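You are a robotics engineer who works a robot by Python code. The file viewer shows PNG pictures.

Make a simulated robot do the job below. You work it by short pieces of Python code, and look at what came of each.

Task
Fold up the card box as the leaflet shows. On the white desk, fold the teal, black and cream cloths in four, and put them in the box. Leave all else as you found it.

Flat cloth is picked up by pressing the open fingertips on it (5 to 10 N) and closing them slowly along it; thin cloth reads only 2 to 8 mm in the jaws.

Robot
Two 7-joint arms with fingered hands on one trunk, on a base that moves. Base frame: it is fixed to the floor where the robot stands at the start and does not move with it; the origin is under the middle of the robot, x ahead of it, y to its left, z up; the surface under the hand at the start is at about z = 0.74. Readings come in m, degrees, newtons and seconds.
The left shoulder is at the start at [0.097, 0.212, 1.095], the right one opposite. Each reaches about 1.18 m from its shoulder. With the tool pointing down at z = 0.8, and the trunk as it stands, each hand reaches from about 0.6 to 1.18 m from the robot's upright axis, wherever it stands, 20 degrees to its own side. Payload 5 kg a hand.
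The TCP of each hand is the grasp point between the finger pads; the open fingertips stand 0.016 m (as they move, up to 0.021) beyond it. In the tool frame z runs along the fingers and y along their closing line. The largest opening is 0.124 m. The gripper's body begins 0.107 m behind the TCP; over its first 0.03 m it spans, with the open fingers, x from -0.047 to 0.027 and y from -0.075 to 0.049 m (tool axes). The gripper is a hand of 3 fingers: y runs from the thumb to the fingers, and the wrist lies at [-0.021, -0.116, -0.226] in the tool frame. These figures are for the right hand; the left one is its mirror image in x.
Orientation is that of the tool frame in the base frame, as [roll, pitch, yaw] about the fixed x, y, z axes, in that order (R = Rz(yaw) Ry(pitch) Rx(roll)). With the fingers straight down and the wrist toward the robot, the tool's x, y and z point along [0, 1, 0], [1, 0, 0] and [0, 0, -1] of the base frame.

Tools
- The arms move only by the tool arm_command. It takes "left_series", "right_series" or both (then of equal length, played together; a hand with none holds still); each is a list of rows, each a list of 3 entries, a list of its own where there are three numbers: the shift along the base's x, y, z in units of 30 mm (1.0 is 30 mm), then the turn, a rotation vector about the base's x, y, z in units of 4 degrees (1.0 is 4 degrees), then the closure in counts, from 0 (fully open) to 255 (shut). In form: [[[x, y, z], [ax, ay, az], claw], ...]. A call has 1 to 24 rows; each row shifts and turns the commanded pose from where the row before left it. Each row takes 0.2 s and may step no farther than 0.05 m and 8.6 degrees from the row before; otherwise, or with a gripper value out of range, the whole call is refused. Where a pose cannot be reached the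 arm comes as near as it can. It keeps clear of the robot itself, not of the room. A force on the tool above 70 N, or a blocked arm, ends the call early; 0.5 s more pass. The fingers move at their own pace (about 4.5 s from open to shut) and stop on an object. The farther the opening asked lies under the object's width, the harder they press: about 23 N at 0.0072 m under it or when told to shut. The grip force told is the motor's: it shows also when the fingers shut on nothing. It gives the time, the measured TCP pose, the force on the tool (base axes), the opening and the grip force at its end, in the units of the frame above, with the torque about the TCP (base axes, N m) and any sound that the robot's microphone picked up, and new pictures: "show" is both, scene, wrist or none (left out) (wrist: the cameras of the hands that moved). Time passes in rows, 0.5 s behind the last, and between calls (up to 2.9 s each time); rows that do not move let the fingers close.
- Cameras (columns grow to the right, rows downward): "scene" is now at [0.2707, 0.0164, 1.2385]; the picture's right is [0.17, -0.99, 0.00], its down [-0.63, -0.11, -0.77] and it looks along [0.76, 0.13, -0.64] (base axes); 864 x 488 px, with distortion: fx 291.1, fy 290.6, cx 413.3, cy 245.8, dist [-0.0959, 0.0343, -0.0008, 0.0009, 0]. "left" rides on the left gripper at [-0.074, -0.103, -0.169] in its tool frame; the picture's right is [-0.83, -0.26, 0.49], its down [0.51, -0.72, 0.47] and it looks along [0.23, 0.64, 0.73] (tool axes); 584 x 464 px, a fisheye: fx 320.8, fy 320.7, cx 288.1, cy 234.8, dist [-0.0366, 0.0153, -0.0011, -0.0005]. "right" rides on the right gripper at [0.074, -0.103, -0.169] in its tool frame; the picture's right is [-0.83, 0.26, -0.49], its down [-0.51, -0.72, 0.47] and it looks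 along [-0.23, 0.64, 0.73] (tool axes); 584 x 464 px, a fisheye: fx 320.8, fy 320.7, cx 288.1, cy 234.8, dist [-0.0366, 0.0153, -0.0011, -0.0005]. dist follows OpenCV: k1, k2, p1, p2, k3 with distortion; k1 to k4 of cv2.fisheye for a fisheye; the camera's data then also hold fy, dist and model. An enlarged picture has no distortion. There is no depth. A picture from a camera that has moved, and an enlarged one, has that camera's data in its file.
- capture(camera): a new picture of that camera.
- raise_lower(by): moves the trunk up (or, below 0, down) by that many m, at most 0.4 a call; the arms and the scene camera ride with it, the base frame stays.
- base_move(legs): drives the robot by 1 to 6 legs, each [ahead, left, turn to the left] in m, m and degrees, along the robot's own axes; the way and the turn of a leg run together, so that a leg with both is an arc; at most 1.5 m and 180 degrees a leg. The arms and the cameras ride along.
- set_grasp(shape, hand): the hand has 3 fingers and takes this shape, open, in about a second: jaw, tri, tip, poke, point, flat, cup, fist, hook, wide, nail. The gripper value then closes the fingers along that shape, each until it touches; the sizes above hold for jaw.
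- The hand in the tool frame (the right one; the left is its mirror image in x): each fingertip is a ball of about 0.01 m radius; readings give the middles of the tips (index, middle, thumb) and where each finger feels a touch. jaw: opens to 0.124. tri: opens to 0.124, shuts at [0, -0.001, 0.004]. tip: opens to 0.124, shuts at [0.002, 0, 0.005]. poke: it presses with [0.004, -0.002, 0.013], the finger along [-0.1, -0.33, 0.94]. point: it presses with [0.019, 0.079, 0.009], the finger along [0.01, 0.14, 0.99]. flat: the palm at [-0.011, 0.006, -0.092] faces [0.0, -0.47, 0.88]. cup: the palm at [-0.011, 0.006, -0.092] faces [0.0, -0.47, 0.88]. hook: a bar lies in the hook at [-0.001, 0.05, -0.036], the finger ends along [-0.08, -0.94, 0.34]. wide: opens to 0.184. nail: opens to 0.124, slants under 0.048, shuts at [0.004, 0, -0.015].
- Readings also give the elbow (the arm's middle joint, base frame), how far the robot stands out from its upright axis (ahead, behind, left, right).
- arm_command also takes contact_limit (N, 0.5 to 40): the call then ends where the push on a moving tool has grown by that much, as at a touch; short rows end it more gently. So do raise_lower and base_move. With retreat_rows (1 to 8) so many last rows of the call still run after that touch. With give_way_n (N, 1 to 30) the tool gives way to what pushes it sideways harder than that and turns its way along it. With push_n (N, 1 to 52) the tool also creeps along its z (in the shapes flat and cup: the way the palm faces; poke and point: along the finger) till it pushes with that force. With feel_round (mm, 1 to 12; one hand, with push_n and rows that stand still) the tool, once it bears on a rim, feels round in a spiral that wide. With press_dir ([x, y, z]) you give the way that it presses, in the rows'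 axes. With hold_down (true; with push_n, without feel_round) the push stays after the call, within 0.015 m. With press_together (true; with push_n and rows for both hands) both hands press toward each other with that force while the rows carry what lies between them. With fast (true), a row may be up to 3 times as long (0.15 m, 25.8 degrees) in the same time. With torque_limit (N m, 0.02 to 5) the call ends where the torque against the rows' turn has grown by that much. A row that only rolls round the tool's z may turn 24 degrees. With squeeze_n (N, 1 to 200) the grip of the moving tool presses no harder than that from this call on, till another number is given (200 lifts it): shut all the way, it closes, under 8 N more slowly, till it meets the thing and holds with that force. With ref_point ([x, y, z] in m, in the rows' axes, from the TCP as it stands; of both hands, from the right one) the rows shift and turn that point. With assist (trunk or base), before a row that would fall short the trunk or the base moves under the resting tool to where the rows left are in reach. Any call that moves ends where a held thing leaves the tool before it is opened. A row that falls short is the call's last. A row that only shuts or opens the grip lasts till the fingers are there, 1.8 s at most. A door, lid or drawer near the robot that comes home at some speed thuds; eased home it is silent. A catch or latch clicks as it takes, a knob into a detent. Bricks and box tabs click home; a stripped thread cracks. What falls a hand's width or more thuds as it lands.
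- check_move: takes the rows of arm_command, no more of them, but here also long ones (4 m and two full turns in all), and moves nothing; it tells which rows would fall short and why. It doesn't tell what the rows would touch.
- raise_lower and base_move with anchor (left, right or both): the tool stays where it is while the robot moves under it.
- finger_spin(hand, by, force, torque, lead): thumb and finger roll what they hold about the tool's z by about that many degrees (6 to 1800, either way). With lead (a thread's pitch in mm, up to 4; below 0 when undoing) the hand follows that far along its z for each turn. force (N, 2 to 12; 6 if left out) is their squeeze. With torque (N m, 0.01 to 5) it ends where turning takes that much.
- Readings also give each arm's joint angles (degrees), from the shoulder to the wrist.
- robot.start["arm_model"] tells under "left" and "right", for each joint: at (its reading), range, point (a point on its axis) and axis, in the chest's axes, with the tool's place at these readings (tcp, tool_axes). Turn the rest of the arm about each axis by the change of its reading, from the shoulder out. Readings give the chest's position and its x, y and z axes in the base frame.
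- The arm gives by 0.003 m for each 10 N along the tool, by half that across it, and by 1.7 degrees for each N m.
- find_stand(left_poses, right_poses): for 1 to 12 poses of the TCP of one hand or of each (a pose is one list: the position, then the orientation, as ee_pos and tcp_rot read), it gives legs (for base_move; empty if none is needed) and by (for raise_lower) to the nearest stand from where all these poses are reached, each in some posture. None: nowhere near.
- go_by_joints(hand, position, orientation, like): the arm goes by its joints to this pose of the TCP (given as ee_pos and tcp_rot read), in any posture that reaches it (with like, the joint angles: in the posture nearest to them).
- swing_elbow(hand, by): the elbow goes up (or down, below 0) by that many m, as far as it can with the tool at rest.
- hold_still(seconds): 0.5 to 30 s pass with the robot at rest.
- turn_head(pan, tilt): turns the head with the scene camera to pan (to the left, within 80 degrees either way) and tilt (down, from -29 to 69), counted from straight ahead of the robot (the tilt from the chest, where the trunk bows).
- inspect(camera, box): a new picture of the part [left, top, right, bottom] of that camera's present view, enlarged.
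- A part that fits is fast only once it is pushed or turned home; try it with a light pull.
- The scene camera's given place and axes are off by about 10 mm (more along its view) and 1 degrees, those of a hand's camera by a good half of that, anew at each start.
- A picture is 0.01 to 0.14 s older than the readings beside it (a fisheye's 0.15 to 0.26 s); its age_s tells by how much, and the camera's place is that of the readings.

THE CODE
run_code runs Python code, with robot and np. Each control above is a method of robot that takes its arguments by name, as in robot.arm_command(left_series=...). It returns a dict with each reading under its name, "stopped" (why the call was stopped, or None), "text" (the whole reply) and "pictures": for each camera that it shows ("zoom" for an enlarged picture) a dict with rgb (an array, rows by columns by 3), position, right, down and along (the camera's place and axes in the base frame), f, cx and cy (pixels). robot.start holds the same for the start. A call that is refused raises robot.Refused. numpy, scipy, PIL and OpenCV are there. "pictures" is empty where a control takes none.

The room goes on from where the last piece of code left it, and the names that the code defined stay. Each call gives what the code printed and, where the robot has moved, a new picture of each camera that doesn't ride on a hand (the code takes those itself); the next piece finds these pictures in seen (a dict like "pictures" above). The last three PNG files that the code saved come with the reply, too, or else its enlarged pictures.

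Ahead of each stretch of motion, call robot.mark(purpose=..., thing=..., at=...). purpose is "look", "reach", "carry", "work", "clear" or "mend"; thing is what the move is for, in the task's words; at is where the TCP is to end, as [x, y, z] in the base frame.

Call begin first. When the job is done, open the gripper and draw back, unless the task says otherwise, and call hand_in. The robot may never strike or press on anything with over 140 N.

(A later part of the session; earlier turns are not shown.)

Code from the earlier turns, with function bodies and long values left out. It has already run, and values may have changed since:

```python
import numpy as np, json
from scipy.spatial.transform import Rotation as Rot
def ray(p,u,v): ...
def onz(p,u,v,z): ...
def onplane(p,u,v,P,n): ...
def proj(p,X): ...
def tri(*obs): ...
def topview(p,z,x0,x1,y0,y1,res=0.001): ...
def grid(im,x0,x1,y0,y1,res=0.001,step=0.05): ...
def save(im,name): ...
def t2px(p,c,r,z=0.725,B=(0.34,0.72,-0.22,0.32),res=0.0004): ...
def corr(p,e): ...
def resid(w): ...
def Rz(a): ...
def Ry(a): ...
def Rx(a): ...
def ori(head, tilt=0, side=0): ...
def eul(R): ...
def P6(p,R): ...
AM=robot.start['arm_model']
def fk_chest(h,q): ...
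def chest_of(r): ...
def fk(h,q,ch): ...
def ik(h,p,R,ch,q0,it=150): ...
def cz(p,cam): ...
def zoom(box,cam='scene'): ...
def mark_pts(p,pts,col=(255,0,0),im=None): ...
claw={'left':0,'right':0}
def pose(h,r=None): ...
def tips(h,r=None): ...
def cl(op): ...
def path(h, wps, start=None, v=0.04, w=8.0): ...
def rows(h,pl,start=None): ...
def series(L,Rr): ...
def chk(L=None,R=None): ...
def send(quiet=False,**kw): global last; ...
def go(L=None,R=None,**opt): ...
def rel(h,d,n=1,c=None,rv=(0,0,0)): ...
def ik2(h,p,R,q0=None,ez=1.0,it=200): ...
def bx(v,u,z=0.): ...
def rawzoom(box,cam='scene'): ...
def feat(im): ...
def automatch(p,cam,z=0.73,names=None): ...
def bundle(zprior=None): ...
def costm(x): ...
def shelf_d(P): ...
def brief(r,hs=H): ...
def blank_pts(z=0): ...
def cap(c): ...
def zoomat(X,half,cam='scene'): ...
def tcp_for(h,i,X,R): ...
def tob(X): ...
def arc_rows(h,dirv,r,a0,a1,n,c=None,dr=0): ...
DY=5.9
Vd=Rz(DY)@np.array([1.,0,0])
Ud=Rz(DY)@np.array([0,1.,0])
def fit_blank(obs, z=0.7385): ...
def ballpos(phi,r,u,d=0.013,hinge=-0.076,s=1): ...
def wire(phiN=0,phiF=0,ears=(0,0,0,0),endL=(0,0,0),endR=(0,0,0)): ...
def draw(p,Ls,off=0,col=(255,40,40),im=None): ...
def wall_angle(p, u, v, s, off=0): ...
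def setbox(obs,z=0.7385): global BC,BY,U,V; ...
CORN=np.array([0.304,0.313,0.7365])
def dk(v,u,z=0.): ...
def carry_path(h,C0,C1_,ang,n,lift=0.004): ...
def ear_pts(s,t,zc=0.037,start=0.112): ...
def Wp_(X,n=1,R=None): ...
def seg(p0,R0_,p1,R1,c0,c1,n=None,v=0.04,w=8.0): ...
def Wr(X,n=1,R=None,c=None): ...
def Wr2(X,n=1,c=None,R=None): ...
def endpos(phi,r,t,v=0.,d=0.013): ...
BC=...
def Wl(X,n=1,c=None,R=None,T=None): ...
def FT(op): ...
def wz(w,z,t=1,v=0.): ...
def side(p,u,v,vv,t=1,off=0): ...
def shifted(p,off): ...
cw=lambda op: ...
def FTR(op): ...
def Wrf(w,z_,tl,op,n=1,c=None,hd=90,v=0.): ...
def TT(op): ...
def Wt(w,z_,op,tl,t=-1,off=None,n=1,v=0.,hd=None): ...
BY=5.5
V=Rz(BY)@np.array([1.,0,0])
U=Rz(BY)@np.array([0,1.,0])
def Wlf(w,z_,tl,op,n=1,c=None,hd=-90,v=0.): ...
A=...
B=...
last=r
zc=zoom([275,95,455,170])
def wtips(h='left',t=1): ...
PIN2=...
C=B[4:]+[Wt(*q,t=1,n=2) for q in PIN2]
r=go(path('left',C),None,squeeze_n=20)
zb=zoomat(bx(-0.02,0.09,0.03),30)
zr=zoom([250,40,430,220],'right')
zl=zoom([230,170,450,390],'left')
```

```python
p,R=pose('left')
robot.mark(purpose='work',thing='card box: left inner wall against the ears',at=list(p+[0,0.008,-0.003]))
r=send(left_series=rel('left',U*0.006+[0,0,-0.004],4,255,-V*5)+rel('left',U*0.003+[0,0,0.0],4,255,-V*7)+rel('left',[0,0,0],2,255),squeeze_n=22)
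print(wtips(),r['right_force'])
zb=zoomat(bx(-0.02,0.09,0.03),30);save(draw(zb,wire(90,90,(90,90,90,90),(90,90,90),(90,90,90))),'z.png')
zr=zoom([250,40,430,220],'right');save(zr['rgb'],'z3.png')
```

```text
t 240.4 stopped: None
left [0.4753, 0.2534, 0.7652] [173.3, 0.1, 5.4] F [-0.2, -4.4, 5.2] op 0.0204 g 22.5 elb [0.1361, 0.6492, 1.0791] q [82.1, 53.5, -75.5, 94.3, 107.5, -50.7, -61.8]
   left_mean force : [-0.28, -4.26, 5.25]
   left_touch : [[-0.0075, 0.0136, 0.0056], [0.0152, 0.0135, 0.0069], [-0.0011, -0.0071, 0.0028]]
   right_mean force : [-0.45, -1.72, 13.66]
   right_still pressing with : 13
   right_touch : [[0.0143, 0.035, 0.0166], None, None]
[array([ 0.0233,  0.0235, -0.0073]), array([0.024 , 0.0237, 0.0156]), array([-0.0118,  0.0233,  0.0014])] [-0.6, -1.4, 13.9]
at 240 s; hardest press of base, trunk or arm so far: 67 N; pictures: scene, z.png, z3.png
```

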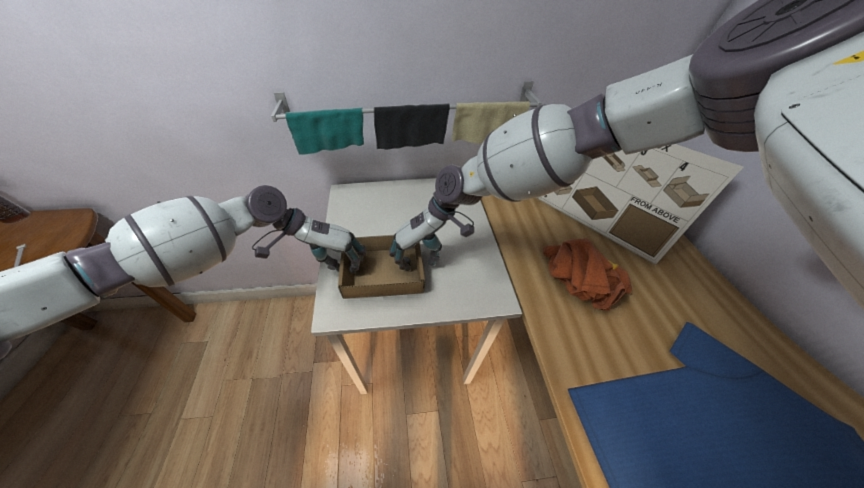

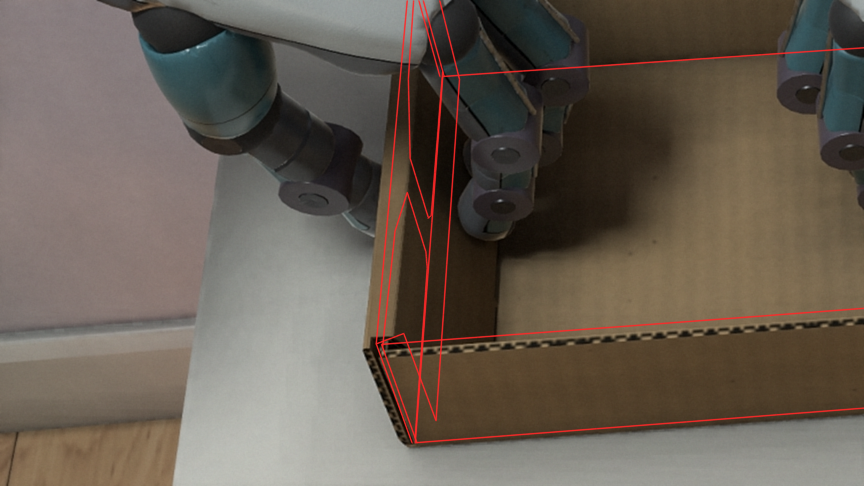

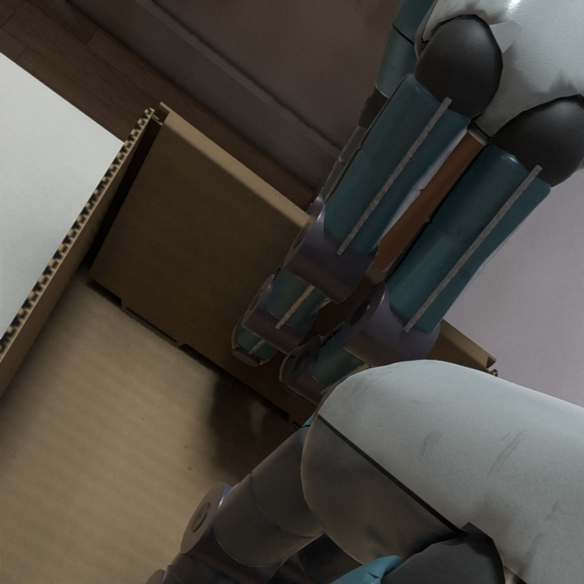

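```python
r=send(left_series=rel('left',[0,0,0.0035],2,255,-V*3)+rel('left',U*0.001+[0,0,0.001],4,255,-V*7)+rel('left',[0,0,0],2,255),squeeze_n=23)
print(wtips(),r['right_force'])
zb=zoomat(bx(-0.02,0.09,0.03),30);save(draw(zb,wire(90,90,(90,90,90,90),(90,90,90),(90,90,90))),'z.png')
zr=zoom([250,40,430,220],'right');save(zr['rgb'],'z3.png')
```

```text
t 242.2 stopped: None
left [0.4754, 0.2565, 0.7668] [163.5, 0.5, 5.3] F [-0.7, 2.3, 0.3] op 0.0147 g 23.3 elb [0.1159, 0.6551, 1.0608] q [76.5, 54.4, -70.3, 91.4, 119.9, -50.0, -74.3]
   left_mean force : [-0.57, 1.94, 0.35]
   left_touch : [[-0.0079, 0.0076, 0.0005], [0.0137, 0.0071, 0.0014], [-0.0003, -0.0043, 0.0028]]
   right_mean force : [-0.49, -1.25, 13.2]
   right_still pressing with : 13
   right_touch : [[0.0137, 0.0338, 0.0164], None, None]
[array([ 0.0123,  0.0285, -0.0064]), array([0.013 , 0.03  , 0.0161]), array([-0.0112,  0.0243,  0.001 ])] [0.2, -1.3, 14.1]
at 242 s; hardest press of base, trunk or arm so far: 67 N; pictures: scene, z.png, z3.png
```

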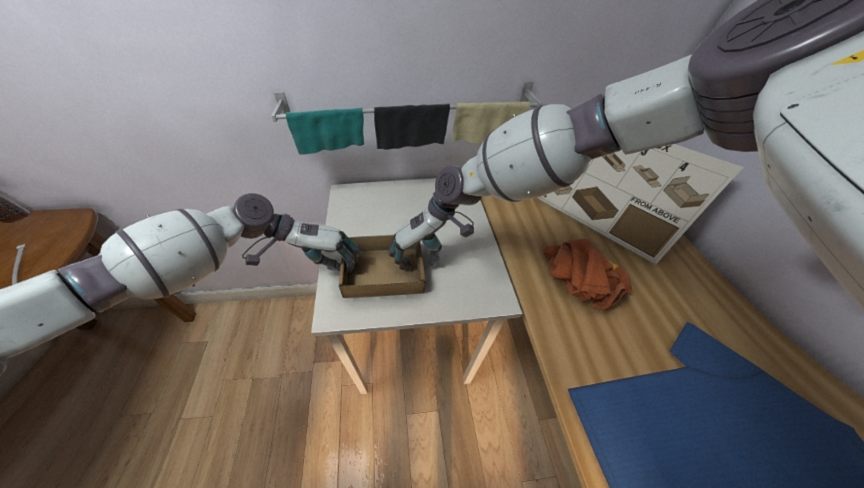

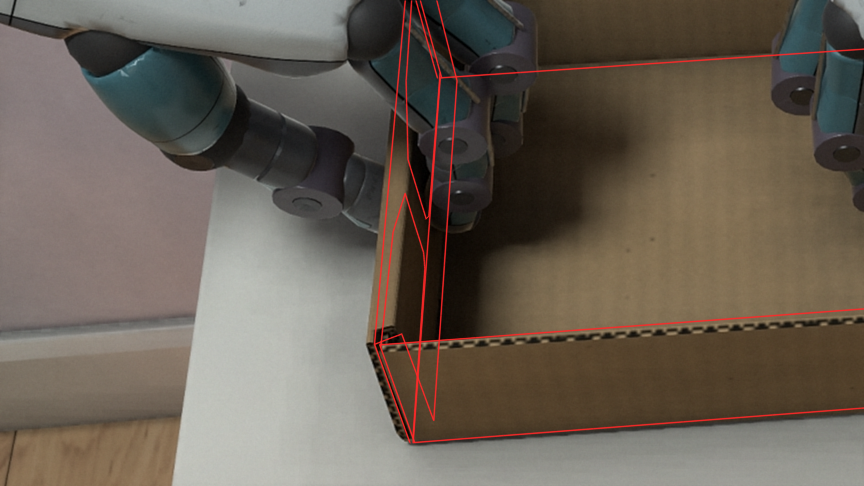

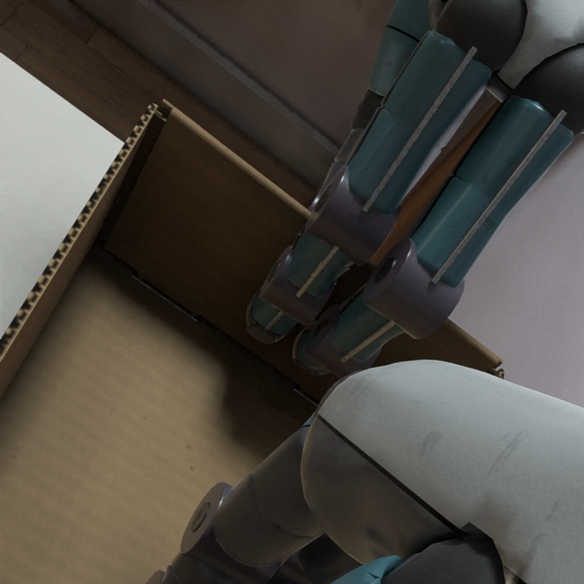

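```python
p,R=pose('left')
robot.mark(purpose='work',thing='card box: left tabs into the slots',at=list(p+[0,0,-0.005]))
r=send(left_series=rel('left',[0,0,0],3,255,V*6)+rel('left',[0,0,0],6,255,V*14)+rel('left',[0,0,0],2,255),push_n=18,press_dir=[0,0,-1])
print(wtips(),r['right_force'])
zb=zoomat(bx(-0.02,0.09,0.03),30);save(zb['rgb'],'z.png')
zr=zoom([250,40,430,220],'right');save(zr['rgb'],'z3.png')
```

```text
t 244.6 stopped: None
left [0.4766, 0.2547, 0.7632] [-177.1, 0.1, 5.6] F [-1.3, 2.8, 17.0] op 0.0143 g 23.2 elb [0.1589, 0.638, 1.0922] q [86.7, 51.5, -79.9, 95.6, 96.9, -54.3, -50.9]
   left_mean force : [-1.9, 3.19, 17.36]
   left_touch : [[-0.0082, 0.0052, 0.0034], [0.015, 0.0051, 0.0022], [-0.0005, -0.0057, 0.0019]]
   right_mean force : [2.42, -1.41, 12.43]
   right_still pressing with : 13
   right_touch : [[0.0143, 0.0341, 0.016], None, None]
   heard : click, click
[array([ 0.0122,  0.0216, -0.0058]), array([0.014 , 0.0218, 0.0175]), array([-0.0112,  0.0245,  0.0018])] [2.3, -1.6, 12.3]
at 245 s; hardest press of base, trunk or arm so far: 67 N; pictures: scene, z.png, z3.png
```

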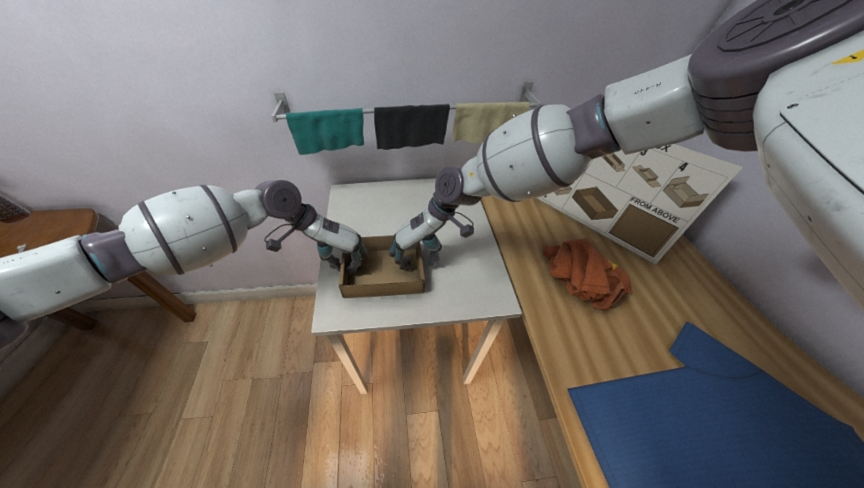

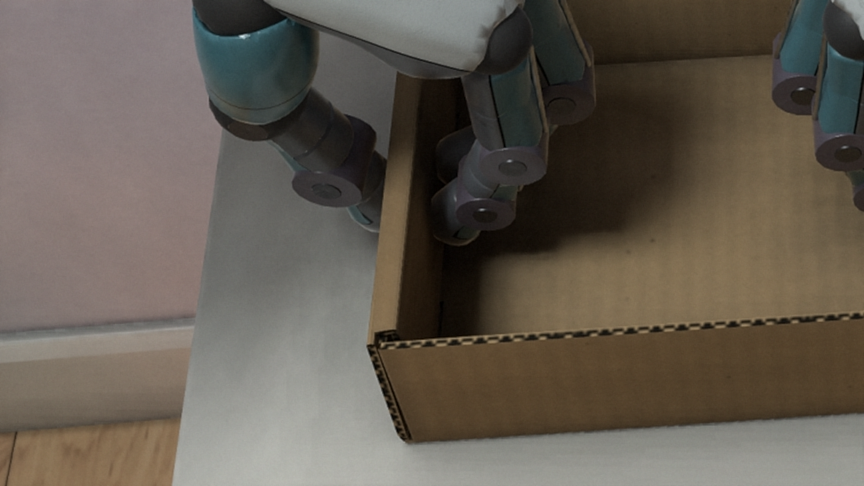

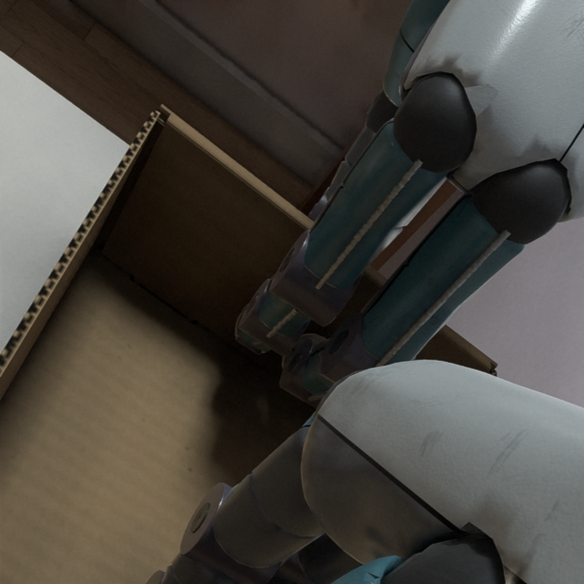

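```python
print(CORN,Vd,Ud)
def tod(X): 
    d=np.array(X)-CORN;return np.array([d@Vd,d@Ud,d[2]])
for P in [(0.813,0.179,1.046),(0.834,-0.027,1.046),(0.806,0.181,0.921),(0.821,-0.018,0.928),(0.835,-0.047,1.046),(0.855,-0.258,1.046),(0.824,-0.044,0.935),(0.851,-0.247,0.920)]: print(tod(P).round(3))
print('teal',[ (n,tod(onplane(zc,u,v,dk(vv,0),Vd)).round(3)) for n,u,v,vv in(('tl',58,146,0.492),('tr',426,129,0.492),('bl',128,351,0.482),('br',437,307,0.482),('back l',93,272,0.503),('back r',435,283,0.503),('blk bl',498,331,0.482),('blk br',809,308,0.482))])
def Rf(a,yaw=0): return ori(DY+180+yaw,-(90+a))
ch=chest_of(last)
rng=np.random.default_rng(0)
def sols(h,p,R,ch,n=14):
    out=[];rg=np.array(AM[h]['range'])
    for i in range(n):
        q,e,m,el,wr=ik(h,p,R,ch,rg[:,0]+(rg[:,1]-rg[:,0])*rng.uniform(0.15,0.85,7))
        if e<0.002 and not any(np.abs(q-o[0]).max()<30 for o in out): out.append((q,m,el))
    for q,m,el in out: print('   ',h,q.round(0),'margin',round(m),'elbow',el.round(2))
for nm,pl,pr,a in(('teal',dk(0.49,0.035,0.2),dk(0.49,-0.135,0.2),35),('cream',dk(0.49,-0.43,0.2),dk(0.49,-0.60,0.2),35),('lay',dk(0.05,-0.2,0.025),dk(0.05,-0.37,0.025),-45)):
    print(nm);sols('left',pl,Rf(a),ch);sols('right',pr,Rf(a),ch)
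```

```text
[0.304  0.313  0.7365] [0.9947 0.1028 0.    ] [-0.1028  0.9947  0.    ]
[ 0.493 -0.186  0.31 ]
[ 0.492 -0.393  0.31 ]
[ 0.486 -0.183  0.184]
[ 0.48  -0.382  0.192]
[ 0.491 -0.413  0.31 ]
[ 0.489 -0.625  0.31 ]
[ 0.481 -0.409  0.198]
[ 0.487 -0.613  0.184]
teal [('tl', array([0.492, 0.054, 0.308])), ('tr', array([ 0.492, -0.153,  0.309])), ('bl', array([0.482, 0.051, 0.184])), ('br', array([ 0.482, -0.145,  0.204])), ('back l', array([0.503, 0.063, 0.227])), ('back r', array([ 0.503, -0.144,  0.208])), ('blk bl', array([ 0.482, -0.182,  0.185])), ('blk br', array([ 0.482, -0.383,  0.19 ]))]
teal
    left [ 61.  32. -41.  79. 140.  32.  86.] margin 24 elbow [0.13 0.52 0.92]
    left [  57.  -15.   30.   79. -146.   22.  -59.] margin 8 elbow [0.13 0.18 0.86]
    left [ 64.  35. -46.  79. -40. -34. -90.] margin 58 elbow [0.14 0.54 0.94]
    left [ 56. -14.  28.  79.  32. -21. 124.] margin 9 elbow [0.13 0.19 0.86]
    left [-64. 147.  42.  79. -22. -60. -35.] margin 0 elbow [0.28 0.53 1.22]
    right [ 79.  -1. -69.  56. -45. -45. -84.] margin 22 elbow [ 0.26 -0.1   0.97]
cream
    left [ 77. -12. -51.  40. -61. -47. -84.] margin 11 elbow [0.24 0.16 0.98]
    right [ 72.  33. -51.  65. 129.  16. 105.] margin 35 elbow [ 0.18 -0.37  0.97]
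    right [ 61.  -2.  17.  65.  53. -23. 116.] margin 21 elbow [ 0.17 -0.13  0.87]
    right [ 76.  35. -60.  65. -53. -20. -66.] margin 58 elbow [ 0.19 -0.39  1.  ]
    right [  60.    4.    6.   65. -128.   17.  -51.] margin 27 elbow [ 0.16 -0.18  0.87]
lay
    left [  97.   34. -101.  119. -124.   80.   97.] margin 25 elbow [0.26 0.52 1.1 ]
    left [ 94.  34. -98. 119.  55. -82. -85.] margin 25 elbow [0.25 0.52 1.08]
    right [  28.  -23.    1.  121.  -24. -113.  161.] margin 0 elbow [-0.08  0.05  0.81]
    right [ 28. -23.   1. 121. 156. 113. -19.] margin 0 elbow [-0.08  0.05  0.81]
    right [  90.   46.  -94.  121.   55.  -79. -106.] margin 23 elbow [ 0.19 -0.45  1.09]
    right [  93.   45.  -96.  121. -124.   77.   75.] margin 23 elbow [ 0.2  -0.45  1.1 ]
    right [-57. 146.  47. 121.  63. -53. -90.] margin 1 elbow [ 0.28 -0.39  1.27]
at 245 s; hardest press of base, trunk or arm so far: 67 N; pictures: none, as the robot has not moved
```

```python
pr,Rr=pose('right');pl,Rl=pose('left')
C1=dk(0.355,-0.135);C1[2]=BC[2]
robot.mark(purpose='clear',thing='card box',at=list(pr+[0,0,0.11]))
r=send(left_series=rel('left',[0,0,0.008],2,255)+rel('left',[0,0,0],2,255),right_series=rel('right',[0,0,0.03],1)+rel('right',[-0.005,-0.01,0.09],3),squeeze_n=9)
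pl,Rl=pose('left')
Lp=carry_path('left',BC.copy(),C1,DY-BY,8,lift=0.003)
chk(Lp,None)
```

```text
t 246.0 stopped: None
left [0.4765, 0.2546, 0.7645] [-177.0, 0.3, 5.6] F [-0.9, 0.3, 5.4] op 0.0122 g 8.8 elb [0.159, 0.639, 1.0941] q [86.8, 51.6, -79.9, 95.9, 96.8, -54.5, -50.6]
right [0.4962, 0.047, 0.8807] [-172.2, 0.3, -177.1] F [-0.1, -0.1, -0.2] op 0.0466 g 0.1 elb [0.2968, -0.3371, 1.356] q [133.7, 27.7, -131.2, 96.3, -47.7, 35.0, 125.4]
   left_touch : [[-0.008, 0.0041, 0.0039], [0.016, 0.0055, 0.0038], [-0.0009, -0.0052, 0.0013]]
8 rows: every row is in reach
left fingertips at the last pose, as now bent (base frame): [[0.655, 0.305, 0.757], [0.678, 0.306, 0.758], [0.66, 0.33, 0.761]]
at 246 s; hardest press of base, trunk or arm so far: 67 N; pictures: scene
```

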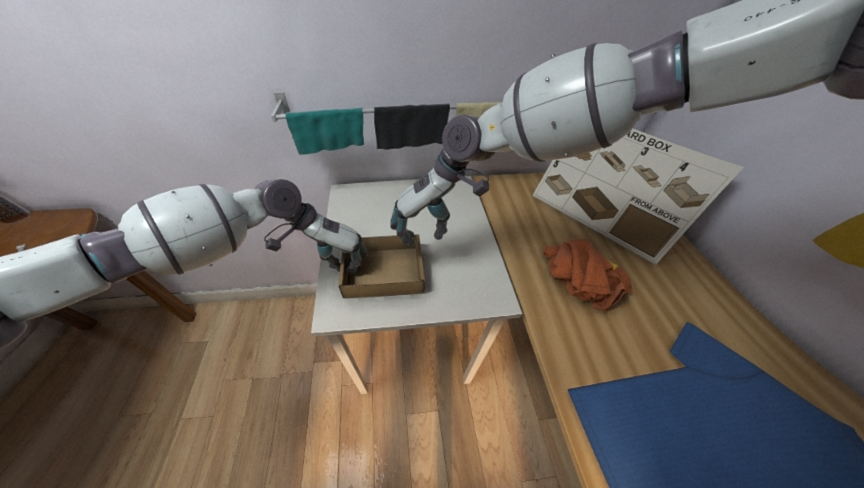

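```python
Lp=[(p+[0,0,0.002],R,c) for p,R,c in carry_path('left',BC.copy(),C1,DY-BY,8,lift=0.004)]
robot.mark(purpose='carry',thing='card box',at=list(Lp[-1][0]))
r=go(Lp,None)
BC=C1.copy();BY=DY;V=Vd.copy();U=Ud.copy()
zb=zoomat(bx(0,0,0.03),45);save(draw(zb,wire(90,90,(90,90,90,90),(90,90,90),(90,90,90))),'z.png')
save(np.hstack([cap('left')['rgb'],cap('right')['rgb']]),'lr.png')
```

```text
t 248.1 stopped: None
left [0.6627, 0.3168, 0.7648] [-177.3, 0.3, 6.0] F [-0.4, -0.7, 2.7] op 0.012 g 9.1 elb [0.254, 0.529, 1.0871] q [92.3, 34.7, -74.9, 54.4, 107.2, -67.7, -75.2]
   left_touch : [[-0.0091, 0.0039, 0.0043], [0.0165, 0.0064, 0.0047], [-0.001, -0.0053, 0.0021]]
at 248 s; hardest press of base, trunk or arm so far: 67 N; pictures: scene, z.png, lr.png
```

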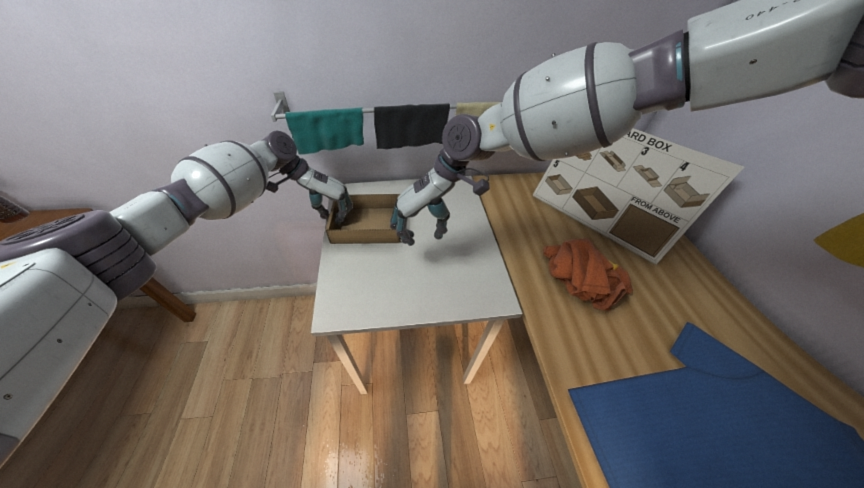

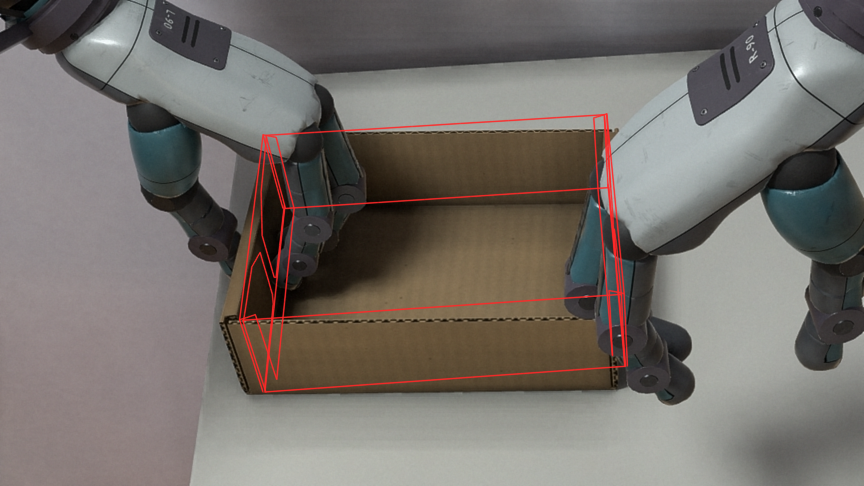

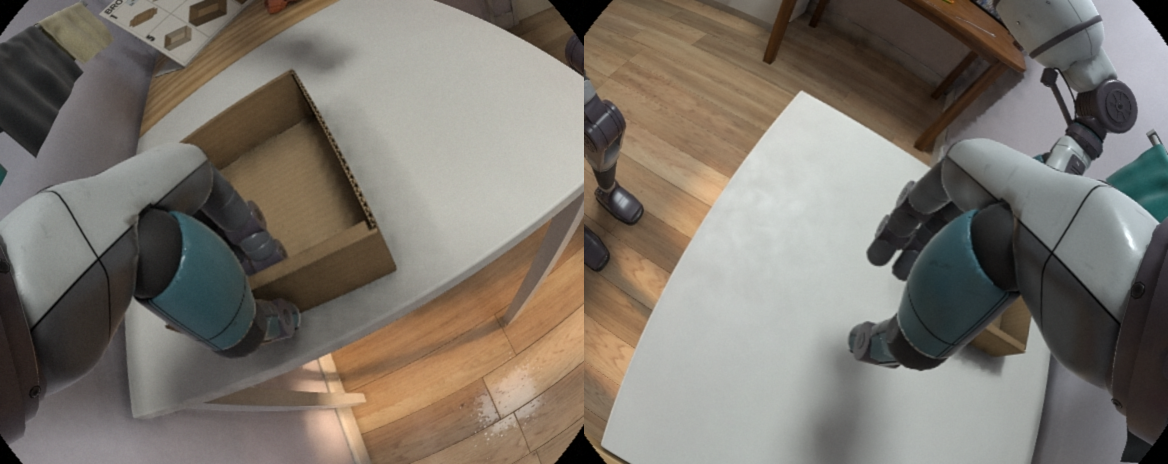

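```python
zl1=zoom([0,0,200,200],'left');save(zl1['rgb'],'a.png')
zr1=zoom([464,90,584,230],'right');save(zr1['rgb'],'b.png')
zc=zoom([275,95,455,170]);
zb=zoomat(bx(0,0,0.03),45)
l=cap('left')
setbox([(zb,248,394,(-0.0775,0.104)),(zb,618,390,(-0.0775,-0.104)),(l,396,270,(-0.0775,0.105))],z=0.7375);BC[2]=0.7385
print(tod(BC))
```

```text
fit [0.6633 0.2162] 1.462553844770609 res mm [1.  0.4 1.2]
[ 0.3474 -0.1332  0.002 ]
at 248 s; hardest press of base, trunk or arm so far: 67 N; pictures: a.png, b.png
```

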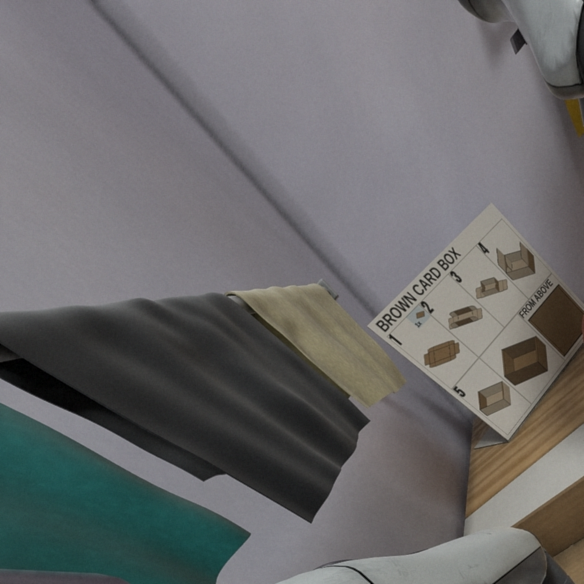

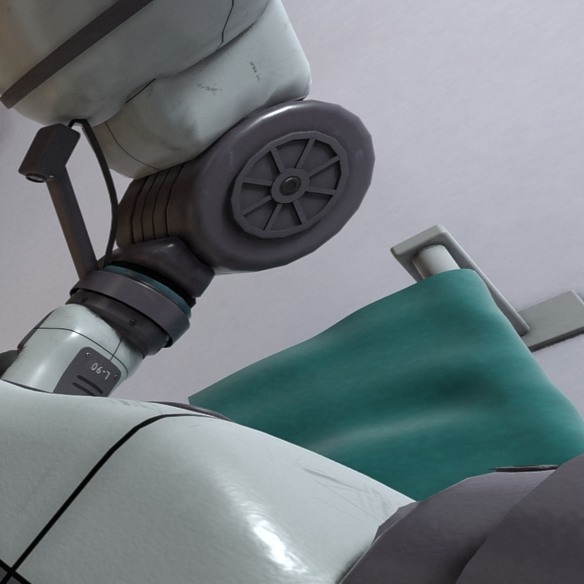

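```python
for n,o in(('teal br',((zc,437,307),(zl1,250,535))),('black bl',((zc,498,331),(zl1,311,523))),('black br',((zc,809,308),(zl1,369,421))),('teal bl',((zc,128,351),(zr1,189,398)))):
    X,e=tri(*o);print(n,tod(X).round(4),e)
print('black back l',tod(onplane(zl1,203,480,dk(0,-0.183),Ud)).round(4))
ch=chest_of(last);qL=np.array(last['left_joint angles']);qR=np.array(last['right_joint angles'])
for yaw in (0,8,15):
  for h,u,s,q0 in(('left',0.03,-1,[64,35,-46,79,-40,-34,-90]),('right',-0.125,1,[76,35,-60,65,-53,-20,-66])):
    for v,a in((0.40,30),(0.485,35)):
        q,e,m,el,wr=ik(h,dk(v,u,0.205),Rf(a,s*yaw),ch,q0);print(yaw,h,v,q.round(0),round(e,4),round(m),el.round(2),tod(wr).round(3))
```

```text
teal br [ 0.4901 -0.1448  0.199 ] [0.0003, 0.0003]
black bl [ 0.4892 -0.1818  0.1802] [0.0, 0.0]
black br [ 0.4842 -0.3839  0.1882] [0.0001, 0.0001]
teal bl [0.4793 0.0475 0.1909] [0.0048, 0.0048]
black back l [ 0.5017 -0.183   0.2292]
0 left 0.4 [ 66.  47. -60.  98. -29. -49. -89.] 0.0 46 [0.11 0.61 0.99] [0.147 0.009 0.192]
0 left 0.485 [ 69.  38. -56.  81. -39. -39. -83.] 0.0 61 [0.15 0.56 0.97] [0.234 0.009 0.17 ]
0 right 0.4 [ 78.   8. -76.  78. -31. -60. -93.] 0.0 31 [ 0.25 -0.17  0.96] [ 0.147 -0.104  0.192]
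0 right 0.485 [ 82.   0. -75.  57. -40. -49. -82.] 0.0 23 [ 0.27 -0.1   0.99] [ 0.234 -0.104  0.17 ]
8 left 0.4 [ 66.  50. -61.  98. -30. -39. -86.] 0.0 46 [0.1  0.63 1.01] [0.146 0.044 0.192]
8 left 0.485 [ 68.  41. -56.  81. -42. -29. -80.] 0.0 63 [0.14 0.58 0.98] [0.233 0.044 0.17 ]
8 right 0.4 [ 79.  12. -77.  81. -29. -52. -93.] 0.0 35 [ 0.26 -0.2   0.97] [ 0.146 -0.139  0.192]
8 right 0.485 [ 82.   4. -75.  61. -41. -41. -81.] 0.0 27 [ 0.27 -0.14  0.98] [ 0.233 -0.139  0.17 ]
15 left 0.4 [ 66.  53. -60.  97. -32. -29. -83.] 0.0 47 [0.09 0.65 1.02] [0.15  0.075 0.192]
15 left 0.485 [ 67.  42. -52.  80. -47. -19. -76.] 0.0 64 [0.13 0.59 0.98] [0.237 0.074 0.17 ]
15 right 0.4 [ 81.  15. -79.  82. -28. -44. -92.] 0.0 38 [ 0.26 -0.23  0.98] [ 0.15  -0.17   0.192]
15 right 0.485 [ 82.   7. -74.  63. -43. -32. -80.] 0.0 30 [ 0.27 -0.16  0.98] [ 0.237 -0.169  0.17 ]
at 248 s; hardest press of base, trunk or arm so far: 67 N; pictures: none, as the robot has not moved
```

```python
def hand_pts(h,p,R,op=0.05):
    s=1 if h=='right' else -1
    P=[(0.009,op/2+.01,0.004,.011),(-0.016,op/2+.01,0.004,.011),(0,-op/2-.011,0.003,.011),(0.009,op/2+.027,-0.035,.013),(-0.016,op/2+.027,-0.035,.013),(0.005,0.03,-0.095,.02),(-0.02,0.03,-0.095,.02),(0,-op/2-.03,-0.035,.014),(-0.005,-0.055,-0.085,.02),(-0.01,-0.015,-0.125,.04),(-0.02,-0.07,-0.165,.04),(-0.021,-0.116,-0.226,.05),(0.074,-0.103,-0.169,.025),(0.05,-0.105,-0.185,.015)]
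    P=np.array(P);return p+(P[:,:3]*[s,1,1])@R.T,P[:,3]
def arm_pts(h,q,ch,op=0.05):
    p,R,pts,ax=fk(h,q,ch);A,r=hand_pts(h,p,R,op)
    F=np.array([pts[3]+(pts[5]-pts[3])*t for t in np.linspace(0,1,7)]);return np.vstack([A,F]),np.concatenate([r,[.07,.065,.065,.075,.07,.055,.05]])
def boxd(P,lo,hi): return np.linalg.norm(np.maximum(0,np.maximum(np.array(lo)-P,P-np.array(hi))),axis=1)
def clear(P,r):
    D=np.array([tod(x) for x in P]);Bq=np.array([tob(x) for x in P])
    return dict(desk=(boxd(D,[0,-1.2,-.05],[.57,0,0])-r).min(),box=(boxd(Bq,[-.078,-.105,0],[.078,.105,.06])-r).min(),rail=(boxd(D,[.478,-.66,.18],[.51,.1,.315])-r).min(),orange=(boxd(P,[.35,-.5,.7],[.6,-.3,.825])-r).min(),shelf=min(shelf_d(x)-rr for x,rr in zip(P,r)),wall=(0.585-D[:,0]-r).min())
def fmt(d): return {k:round(float(v),3) for k,v in d.items()}
def between(A,B): return (np.linalg.norm(A[0][:,None]-B[0][None],axis=2)-A[1][:,None]-B[1][None]).min()
YW=8
pL0=dk(0.39,0.028,0.195);pR0=dk(0.39,-0.135,0.21)
qL1=ik('left',pL0,Rf(36,-YW),ch,[66,47,-60,98,-29,-49,-89])[0];qR1=ik('right',pR0,Rf(36,YW),ch,[78,12,-76,78,-31,-55,-93])[0]
print(qL1.round(),qR1.round());AL=arm_pts('left',qL1,ch)
for t in np.linspace(0,1,11):
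    q=qR+(qR1-qR)*t;A=arm_pts('right',q,ch);print(round(t,1),tod(fk('right',q,ch)[0]).round(3),fmt(clear(*A)),round(between(A,AL),3))
pl,Rl=pose('left')
Lp=path('left',[(pl+[0,0,0.004],Rl,cl(0.035),2),(pl+[0,0,0.04],Rl,cl(0.05),2),(dk(0.345,-0.025,0.115),Rl,cl(0.05),2),(dk(0.34,0.0,0.17),Rot.from_rotvec(Rot.from_matrix(Rf(36,-YW)@Rl.T).as_rotvec()*0.4).as_matrix()@Rl,cl(0.05)),(pL0,Rf(36,-YW),cl(0.05))])
q=qL.copy();AR=arm_pts('right',qR,ch)
for p,R,c in Lp[3::2]:
    q,e,m,el,wr=ik('left',p,R,ch,q,it=16);A=arm_pts('left',q,ch);print(q.round(),round(e,4),fmt(clear(*A)),round(between(A,AR),3))
chk(Lp,None)
```

```text
[ 62.  48. -58.  95. -44. -38. -77.] [ 76.  12. -74.  81. -40. -50. -89.]
0.0 [ 0.163 -0.284  0.144] {'desk': 0.124, 'box': 0.099, 'rail': 0.256, 'orange': 0.299, 'shelf': 0.438, 'wall': 0.356} 0.207
0.1 [ 0.2   -0.214  0.134] {'desk': 0.116, 'box': 0.079, 'rail': 0.251, 'orange': 0.321, 'shelf': 0.436, 'wall': 0.355} 0.142
0.2 [ 0.236 -0.146  0.139] {'desk': 0.12, 'box': 0.065, 'rail': 0.22, 'orange': 0.31, 'shelf': 0.435, 'wall': 0.322} 0.083
0.3 [ 0.27  -0.09   0.156] {'desk': 0.133, 'box': 0.075, 'rail': 0.178, 'orange': 0.292, 'shelf': 0.434, 'wall': 0.284} 0.038
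0.4 [ 0.301 -0.049  0.183] {'desk': 0.155, 'box': 0.093, 'rail': 0.145, 'orange': 0.277, 'shelf': 0.433, 'wall': 0.252} 0.012
0.5 [ 0.329 -0.027  0.212] {'desk': 0.155, 'box': 0.1, 'rail': 0.121, 'orange': 0.249, 'shelf': 0.433, 'wall': 0.228} 0.005
0.6 [ 0.352 -0.024  0.237] {'desk': 0.158, 'box': 0.098, 'rail': 0.106, 'orange': 0.214, 'shelf': 0.434, 'wall': 0.213} 0.006
0.7 [ 0.37  -0.038  0.252] {'desk': 0.164, 'box': 0.103, 'rail': 0.086, 'orange': 0.178, 'shelf': 0.435, 'wall': 0.193} 0.006
0.8 [ 0.382 -0.064  0.254] {'desk': 0.159, 'box': 0.097, 'rail': 0.066, 'orange': 0.148, 'shelf': 0.436, 'wall': 0.173} 0.034
0.9 [ 0.389 -0.097  0.24 ] {'desk': 0.138, 'box': 0.076, 'rail': 0.054, 'orange': 0.127, 'shelf': 0.438, 'wall': 0.161} 0.057
1.0 [ 0.39  -0.135  0.21 ] {'desk': 0.109, 'box': 0.047, 'rail': 0.052, 'orange': 0.12, 'shelf': 0.441, 'wall': 0.159} 0.091
[ 94.  36. -74.  58. 107. -69. -72.] 0.0 {'desk': 0.052, 'box': -0.01, 'rail': 0.048, 'orange': 0.553, 'shelf': 1.127, 'wall': 0.155} 0.202
[ 96.  40. -74.  64. 107. -71. -68.] 0.0 {'desk': 0.098, 'box': 0.036, 'rail': 0.065, 'orange': 0.561, 'shelf': 1.12, 'wall': 0.168} 0.191
[ 99.  43. -77.  74.  96. -67. -66.] 0.0 {'desk': 0.105, 'box': 0.043, 'rail': 0.099, 'orange': 0.563, 'shelf': 1.103, 'wall': 0.202} 0.183
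[101.  46. -81.  84.  84. -64. -64.] 0.0 {'desk': 0.112, 'box': 0.05, 'rail': 0.122, 'orange': 0.567, 'shelf': 1.088, 'wall': 0.219} 0.17
[103.  48. -85.  92.  71. -63. -62.] 0.0 {'desk': 0.12, 'box': 0.058, 'rail': 0.12, 'orange': 0.564, 'shelf': 1.071, 'wall': 0.221} 0.162
[104.  49. -88.  99.  57. -63. -60.] 0.0 {'desk': 0.129, 'box': 0.068, 'rail': 0.119, 'orange': 0.563, 'shelf': 1.032, 'wall': 0.223} 0.151
[103.  50. -91. 103.  41. -62. -59.] 0.0 {'desk': 0.129, 'box': 0.067, 'rail': 0.109, 'orange': 0.565, 'shelf': 1.002, 'wall': 0.213} 0.148
[101.  51. -94. 105.  23. -61. -59.] 0.0 {'desk': 0.121, 'box': 0.059, 'rail': 0.099, 'orange': 0.573, 'shelf': 0.986, 'wall': 0.203} 0.153
[ 99.  51. -97. 106.   6. -60. -60.] 0.0 {'desk': 0.116, 'box': 0.057, 'rail': 0.088, 'orange': 0.578, 'shelf': 0.986, 'wall': 0.192} 0.15
[ 96.  52. -99. 103. -13. -57. -59.] 0.0 {'desk': 0.108, 'box': 0.052, 'rail': 0.075, 'orange': 0.585, 'shelf': 1.003, 'wall': 0.181} 0.167
[  94.   52. -101.   99.  -32.  -54.  -57.] 0.0 {'desk': 0.1, 'box': 0.045, 'rail': 0.061, 'orange': 0.606, 'shelf': 1.037, 'wall': 0.167} 0.19
25 rows: every row is in reach
left fingertips at the last pose, as now bent (base frame): [[0.698, 0.389, 0.924], [0.699, 0.366, 0.922], [0.681, 0.382, 0.943]]
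at 248 s; hardest press of base, trunk or arm so far: 67 N; pictures: scene
```

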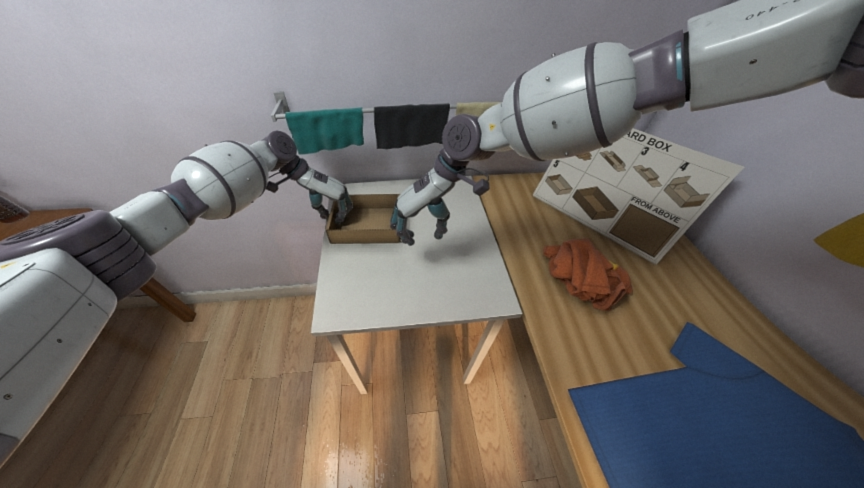

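```python
robot.mark(purpose='reach',thing='teal cloth',at=list(pL0))
r=go(Lp,None)
ch=chest_of(last);qL=np.array(last['left_joint angles']);qR=np.array(last['right_joint angles']);AL=arm_pts('left',qL,ch)
print(fmt(clear(*AL)))
pR0=dk(0.35,-0.22,0.21)
qR1=ik('right',pR0,Rf(34,YW),ch,[78,22,-70,85,-31,-45,-88])[0];print(qR1.round())
for t in np.linspace(0,1,11):
    q=qR+(qR1-qR)*t;A=arm_pts('right',q,ch);print(round(t,1),tod(fk('right',q,ch)[0]).round(3),fmt(clear(*A)),round(between(A,AL),3))
save(cap('left')['rgb'],'l.png')
zb=zoomat(bx(0,0,0.03),30);save(zb['rgb'],'z.png')
```

```text
t 254.8 stopped: None
left [0.6882, 0.3806, 0.9312] [-53.4, -0.1, -92.0] F [-0.8, -2.1, 0.4] op 0.0466 g 0.1 elb [0.172, 0.639, 1.119] q [94.8, 51.6, -104.9, 95.3, -41.9, -54.6, -52.9]
{'desk': 0.096, 'box': 0.048, 'rail': 0.053, 'orange': 0.622, 'shelf': 1.06, 'wall': 0.159}
[ 73.  23. -73.  94. -36. -51. -92.]
0.0 [ 0.164 -0.285  0.144] {'desk': 0.124, 'box': 0.099, 'rail': 0.256, 'orange': 0.298, 'shelf': 0.438, 'wall': 0.355} 0.209
0.1 [ 0.191 -0.218  0.133] {'desk': 0.116, 'box': 0.084, 'rail': 0.257, 'orange': 0.315, 'shelf': 0.428, 'wall': 0.362} 0.148
0.2 [ 0.218 -0.156  0.136] {'desk': 0.118, 'box': 0.066, 'rail': 0.238, 'orange': 0.299, 'shelf': 0.418, 'wall': 0.34} 0.095
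0.3 [ 0.246 -0.107  0.152] {'desk': 0.131, 'box': 0.079, 'rail': 0.203, 'orange': 0.275, 'shelf': 0.408, 'wall': 0.308} 0.055
0.4 [ 0.274 -0.076  0.177] {'desk': 0.151, 'box': 0.091, 'rail': 0.173, 'orange': 0.254, 'shelf': 0.399, 'wall': 0.28} 0.032
0.5 [ 0.299 -0.065  0.205] {'desk': 0.148, 'box': 0.107, 'rail': 0.151, 'orange': 0.23, 'shelf': 0.39, 'wall': 0.258} 0.029
0.6 [ 0.321 -0.073  0.228] {'desk': 0.151, 'box': 0.101, 'rail': 0.136, 'orange': 0.197, 'shelf': 0.382, 'wall': 0.243} 0.042
0.7 [ 0.337 -0.097  0.243] {'desk': 0.158, 'box': 0.104, 'rail': 0.12, 'orange': 0.165, 'shelf': 0.374, 'wall': 0.227} 0.062
0.8 [ 0.347 -0.132  0.246] {'desk': 0.153, 'box': 0.091, 'rail': 0.102, 'orange': 0.137, 'shelf': 0.365, 'wall': 0.209} 0.095
0.9 [ 0.352 -0.174  0.235] {'desk': 0.136, 'box': 0.074, 'rail': 0.092, 'orange': 0.116, 'shelf': 0.358, 'wall': 0.199} 0.131
1.0 [ 0.35 -0.22  0.21] {'desk': 0.112, 'box': 0.05, 'rail': 0.093, 'orange': 0.104, 'shelf': 0.353, 'wall': 0.2} 0.18
at 255 s; hardest press of base, trunk or arm so far: 67 N; pictures: scene, l.png, z.png
```

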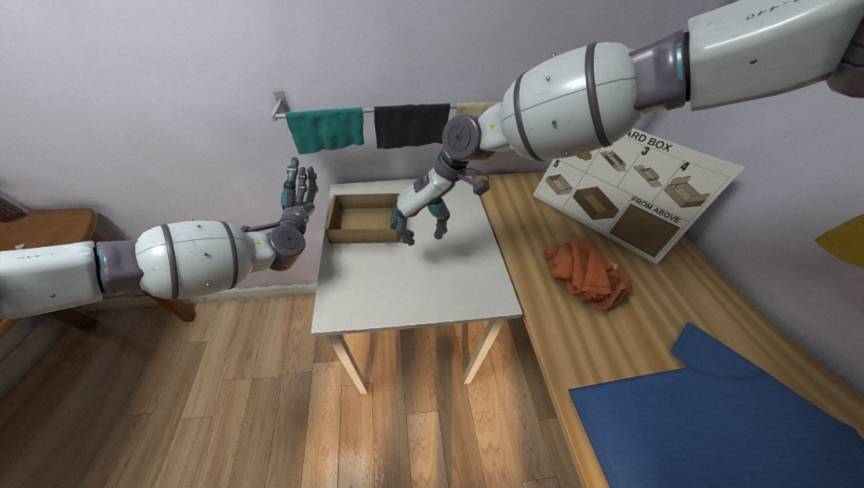

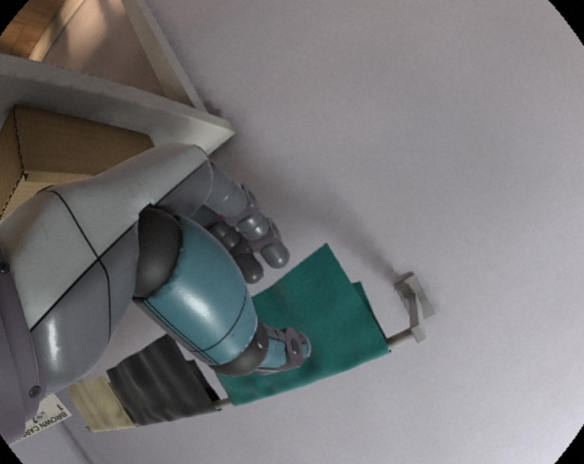

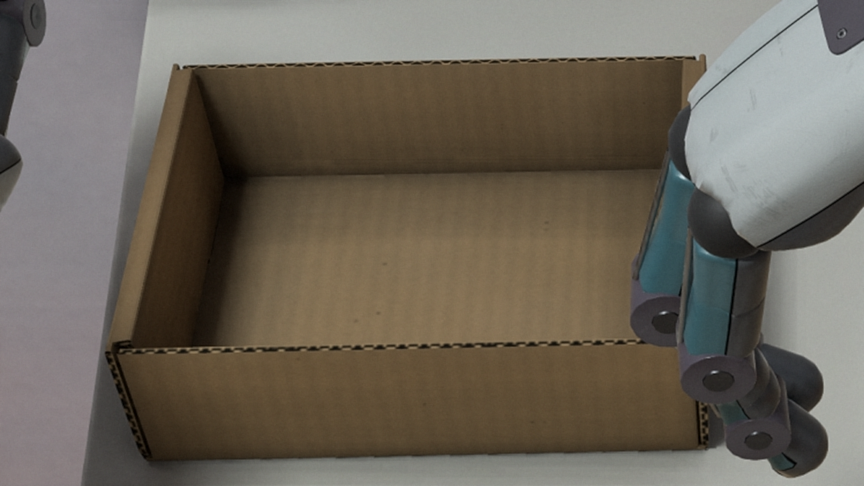

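```python
pR0=dk(0.33,-0.25,0.21)
qR1=ik('right',pR0,Rf(34,YW),ch,[90,28,-95,95,-40,-55,-70],it=16)[0];print(qR1.round())
worst=1
for t in np.linspace(0,1,11):
    q=qR+(qR1-qR)*t;A=arm_pts('right',q,ch);d=clear(*A);b=between(A,AL);worst=min(worst,b,min(d.values()))
print('worst clearance',worst)
if worst>0.045:
    robot.mark(purpose='reach',thing='teal cloth',at=list(pR0))
    r=robot.go_by_joints(hand='right',position=[float(x) for x in pR0],orientation=[float(x) for x in eul(Rf(34,YW))],like=[float(x) for x in qR1]);last=r;brief(r)
    save(np.hstack([cap('left')['rgb'],cap('right')['rgb']]),'lr.png')
```

```text
[ 88.  29. -95.  98. -32. -60. -75.]
worst clearance 0.05031606563127618
Traceback (most recent call last):
  File "code127", line 9, in <module>
    r=robot.go_by_joints(hand='right',position=[float(x) for x in pR0],orientation=[float(x) for x in eul(Rf(34,YW))],like=[float(x) for x in qR1]);last=r;brief(r)
Refused: it found no way there; nothing moved
at 255 s; hardest press of base, trunk or arm so far: 67 N; pictures: scene
```

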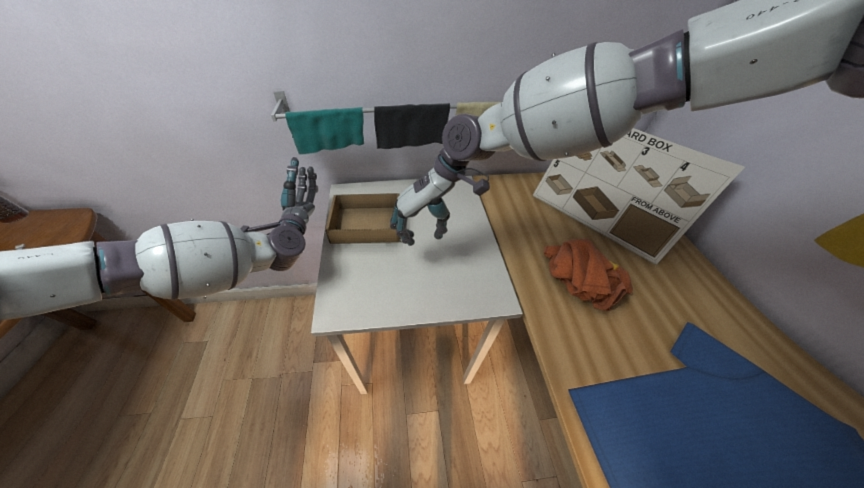

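```python
from scipy.optimize import least_squares
def solve4(h,qw,P,q0,ez):
    f=lambda x:np.concatenate([fk(h,np.r_[x,qw],ch)[0]-P,[0.2*(fk(h,np.r_[x,qw],ch)[2][3][2]-ez)]])
    return np.r_[least_squares(f,q0).x,qw]
qm=solve4('right',[-36,-32,15],dk(0.25,-0.24,0.19),[110,28,-110,97],1.2);print(qm.round())
pm,Rm=fk('right',qm,ch)[:2]
for t in np.linspace(0,1,9):
    q=qR+(qm-qR)*t;A=arm_pts('right',q,ch);print(round(t,2),tod(fk('right',q,ch)[0]).round(3),fmt(clear(*A)),round(between(A,AL),3))
pR0=dk(0.39,-0.135,0.21)
Rp=path('right',[(pR0,Rf(36,YW),cl(0.05))],start=(pm,Rm));q=qm.copy()
for p,R,c in Rp[1::2]:
    q,e,m,el,wr=ik('right',p,R,ch,q,it=16);A=arm_pts('right',q,ch);print(q.round(),round(e,4),fmt(clear(*A)),round(between(A,AL),3))
print(len(Rp))
```

```text
[ 112.   39. -118.  112.  -36.  -32.   15.]
0.0 [ 0.164 -0.285  0.144] {'desk': 0.124, 'box': 0.099, 'rail': 0.256, 'orange': 0.298, 'shelf': 0.438, 'wall': 0.355} 0.209
0.12 [ 0.175 -0.257  0.133] {'desk': 0.116, 'box': 0.09, 'rail': 0.268, 'orange': 0.303, 'shelf': 0.421, 'wall': 0.371} 0.185
0.25 [ 0.187 -0.233  0.129] {'desk': 0.112, 'box': 0.086, 'rail': 0.274, 'orange': 0.284, 'shelf': 0.405, 'wall': 0.377} 0.166
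0.38 [ 0.2   -0.214  0.131] {'desk': 0.113, 'box': 0.072, 'rail': 0.261, 'orange': 0.271, 'shelf': 0.388, 'wall': 0.363} 0.151
0.5 [ 0.214 -0.203  0.138] {'desk': 0.119, 'box': 0.069, 'rail': 0.244, 'orange': 0.26, 'shelf': 0.371, 'wall': 0.347} 0.142
0.62 [ 0.227 -0.2    0.149] {'desk': 0.127, 'box': 0.078, 'rail': 0.228, 'orange': 0.244, 'shelf': 0.354, 'wall': 0.333} 0.14
0.75 [ 0.238 -0.206  0.162] {'desk': 0.137, 'box': 0.083, 'rail': 0.216, 'orange': 0.228, 'shelf': 0.337, 'wall': 0.323} 0.144
0.88 [ 0.246 -0.219  0.176] {'desk': 0.136, 'box': 0.089, 'rail': 0.21, 'orange': 0.214, 'shelf': 0.32, 'wall': 0.317} 0.154
1.0 [ 0.25 -0.24  0.19] {'desk': 0.135, 'box': 0.097, 'rail': 0.21, 'orange': 0.2, 'shelf': 0.303, 'wall': 0.317} 0.172
[ 117.   31. -124.  109.  -27.  -43.    1.] 0.0 {'desk': 0.142, 'box': 0.082, 'rail': 0.184, 'orange': 0.235, 'shelf': 0.377, 'wall': 0.29} 0.151
[ 118.   22. -128.  105.  -20.  -52.  -11.] 0.0 {'desk': 0.131, 'box': 0.072, 'rail': 0.15, 'orange': 0.262, 'shelf': 0.439, 'wall': 0.257} 0.134
[ 118.   15. -130.   99.  -16.  -60.  -22.] 0.0 {'desk': 0.121, 'box': 0.059, 'rail': 0.117, 'orange': 0.285, 'shelf': 0.489, 'wall': 0.224} 0.122
[ 117.    8. -131.   91.  -13.  -66.  -33.] 0.0 {'desk': 0.113, 'box': 0.051, 'rail': 0.084, 'orange': 0.306, 'shelf': 0.53, 'wall': 0.191} 0.107
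[ 114.    2. -133.   81.  -12.  -70.  -44.] 0.0 {'desk': 0.109, 'box': 0.047, 'rail': 0.052, 'orange': 0.324, 'shelf': 0.563, 'wall': 0.159} 0.091
10
at 255 s; hardest press of base, trunk or arm so far: 67 N; pictures: none, as the robot has not moved
```

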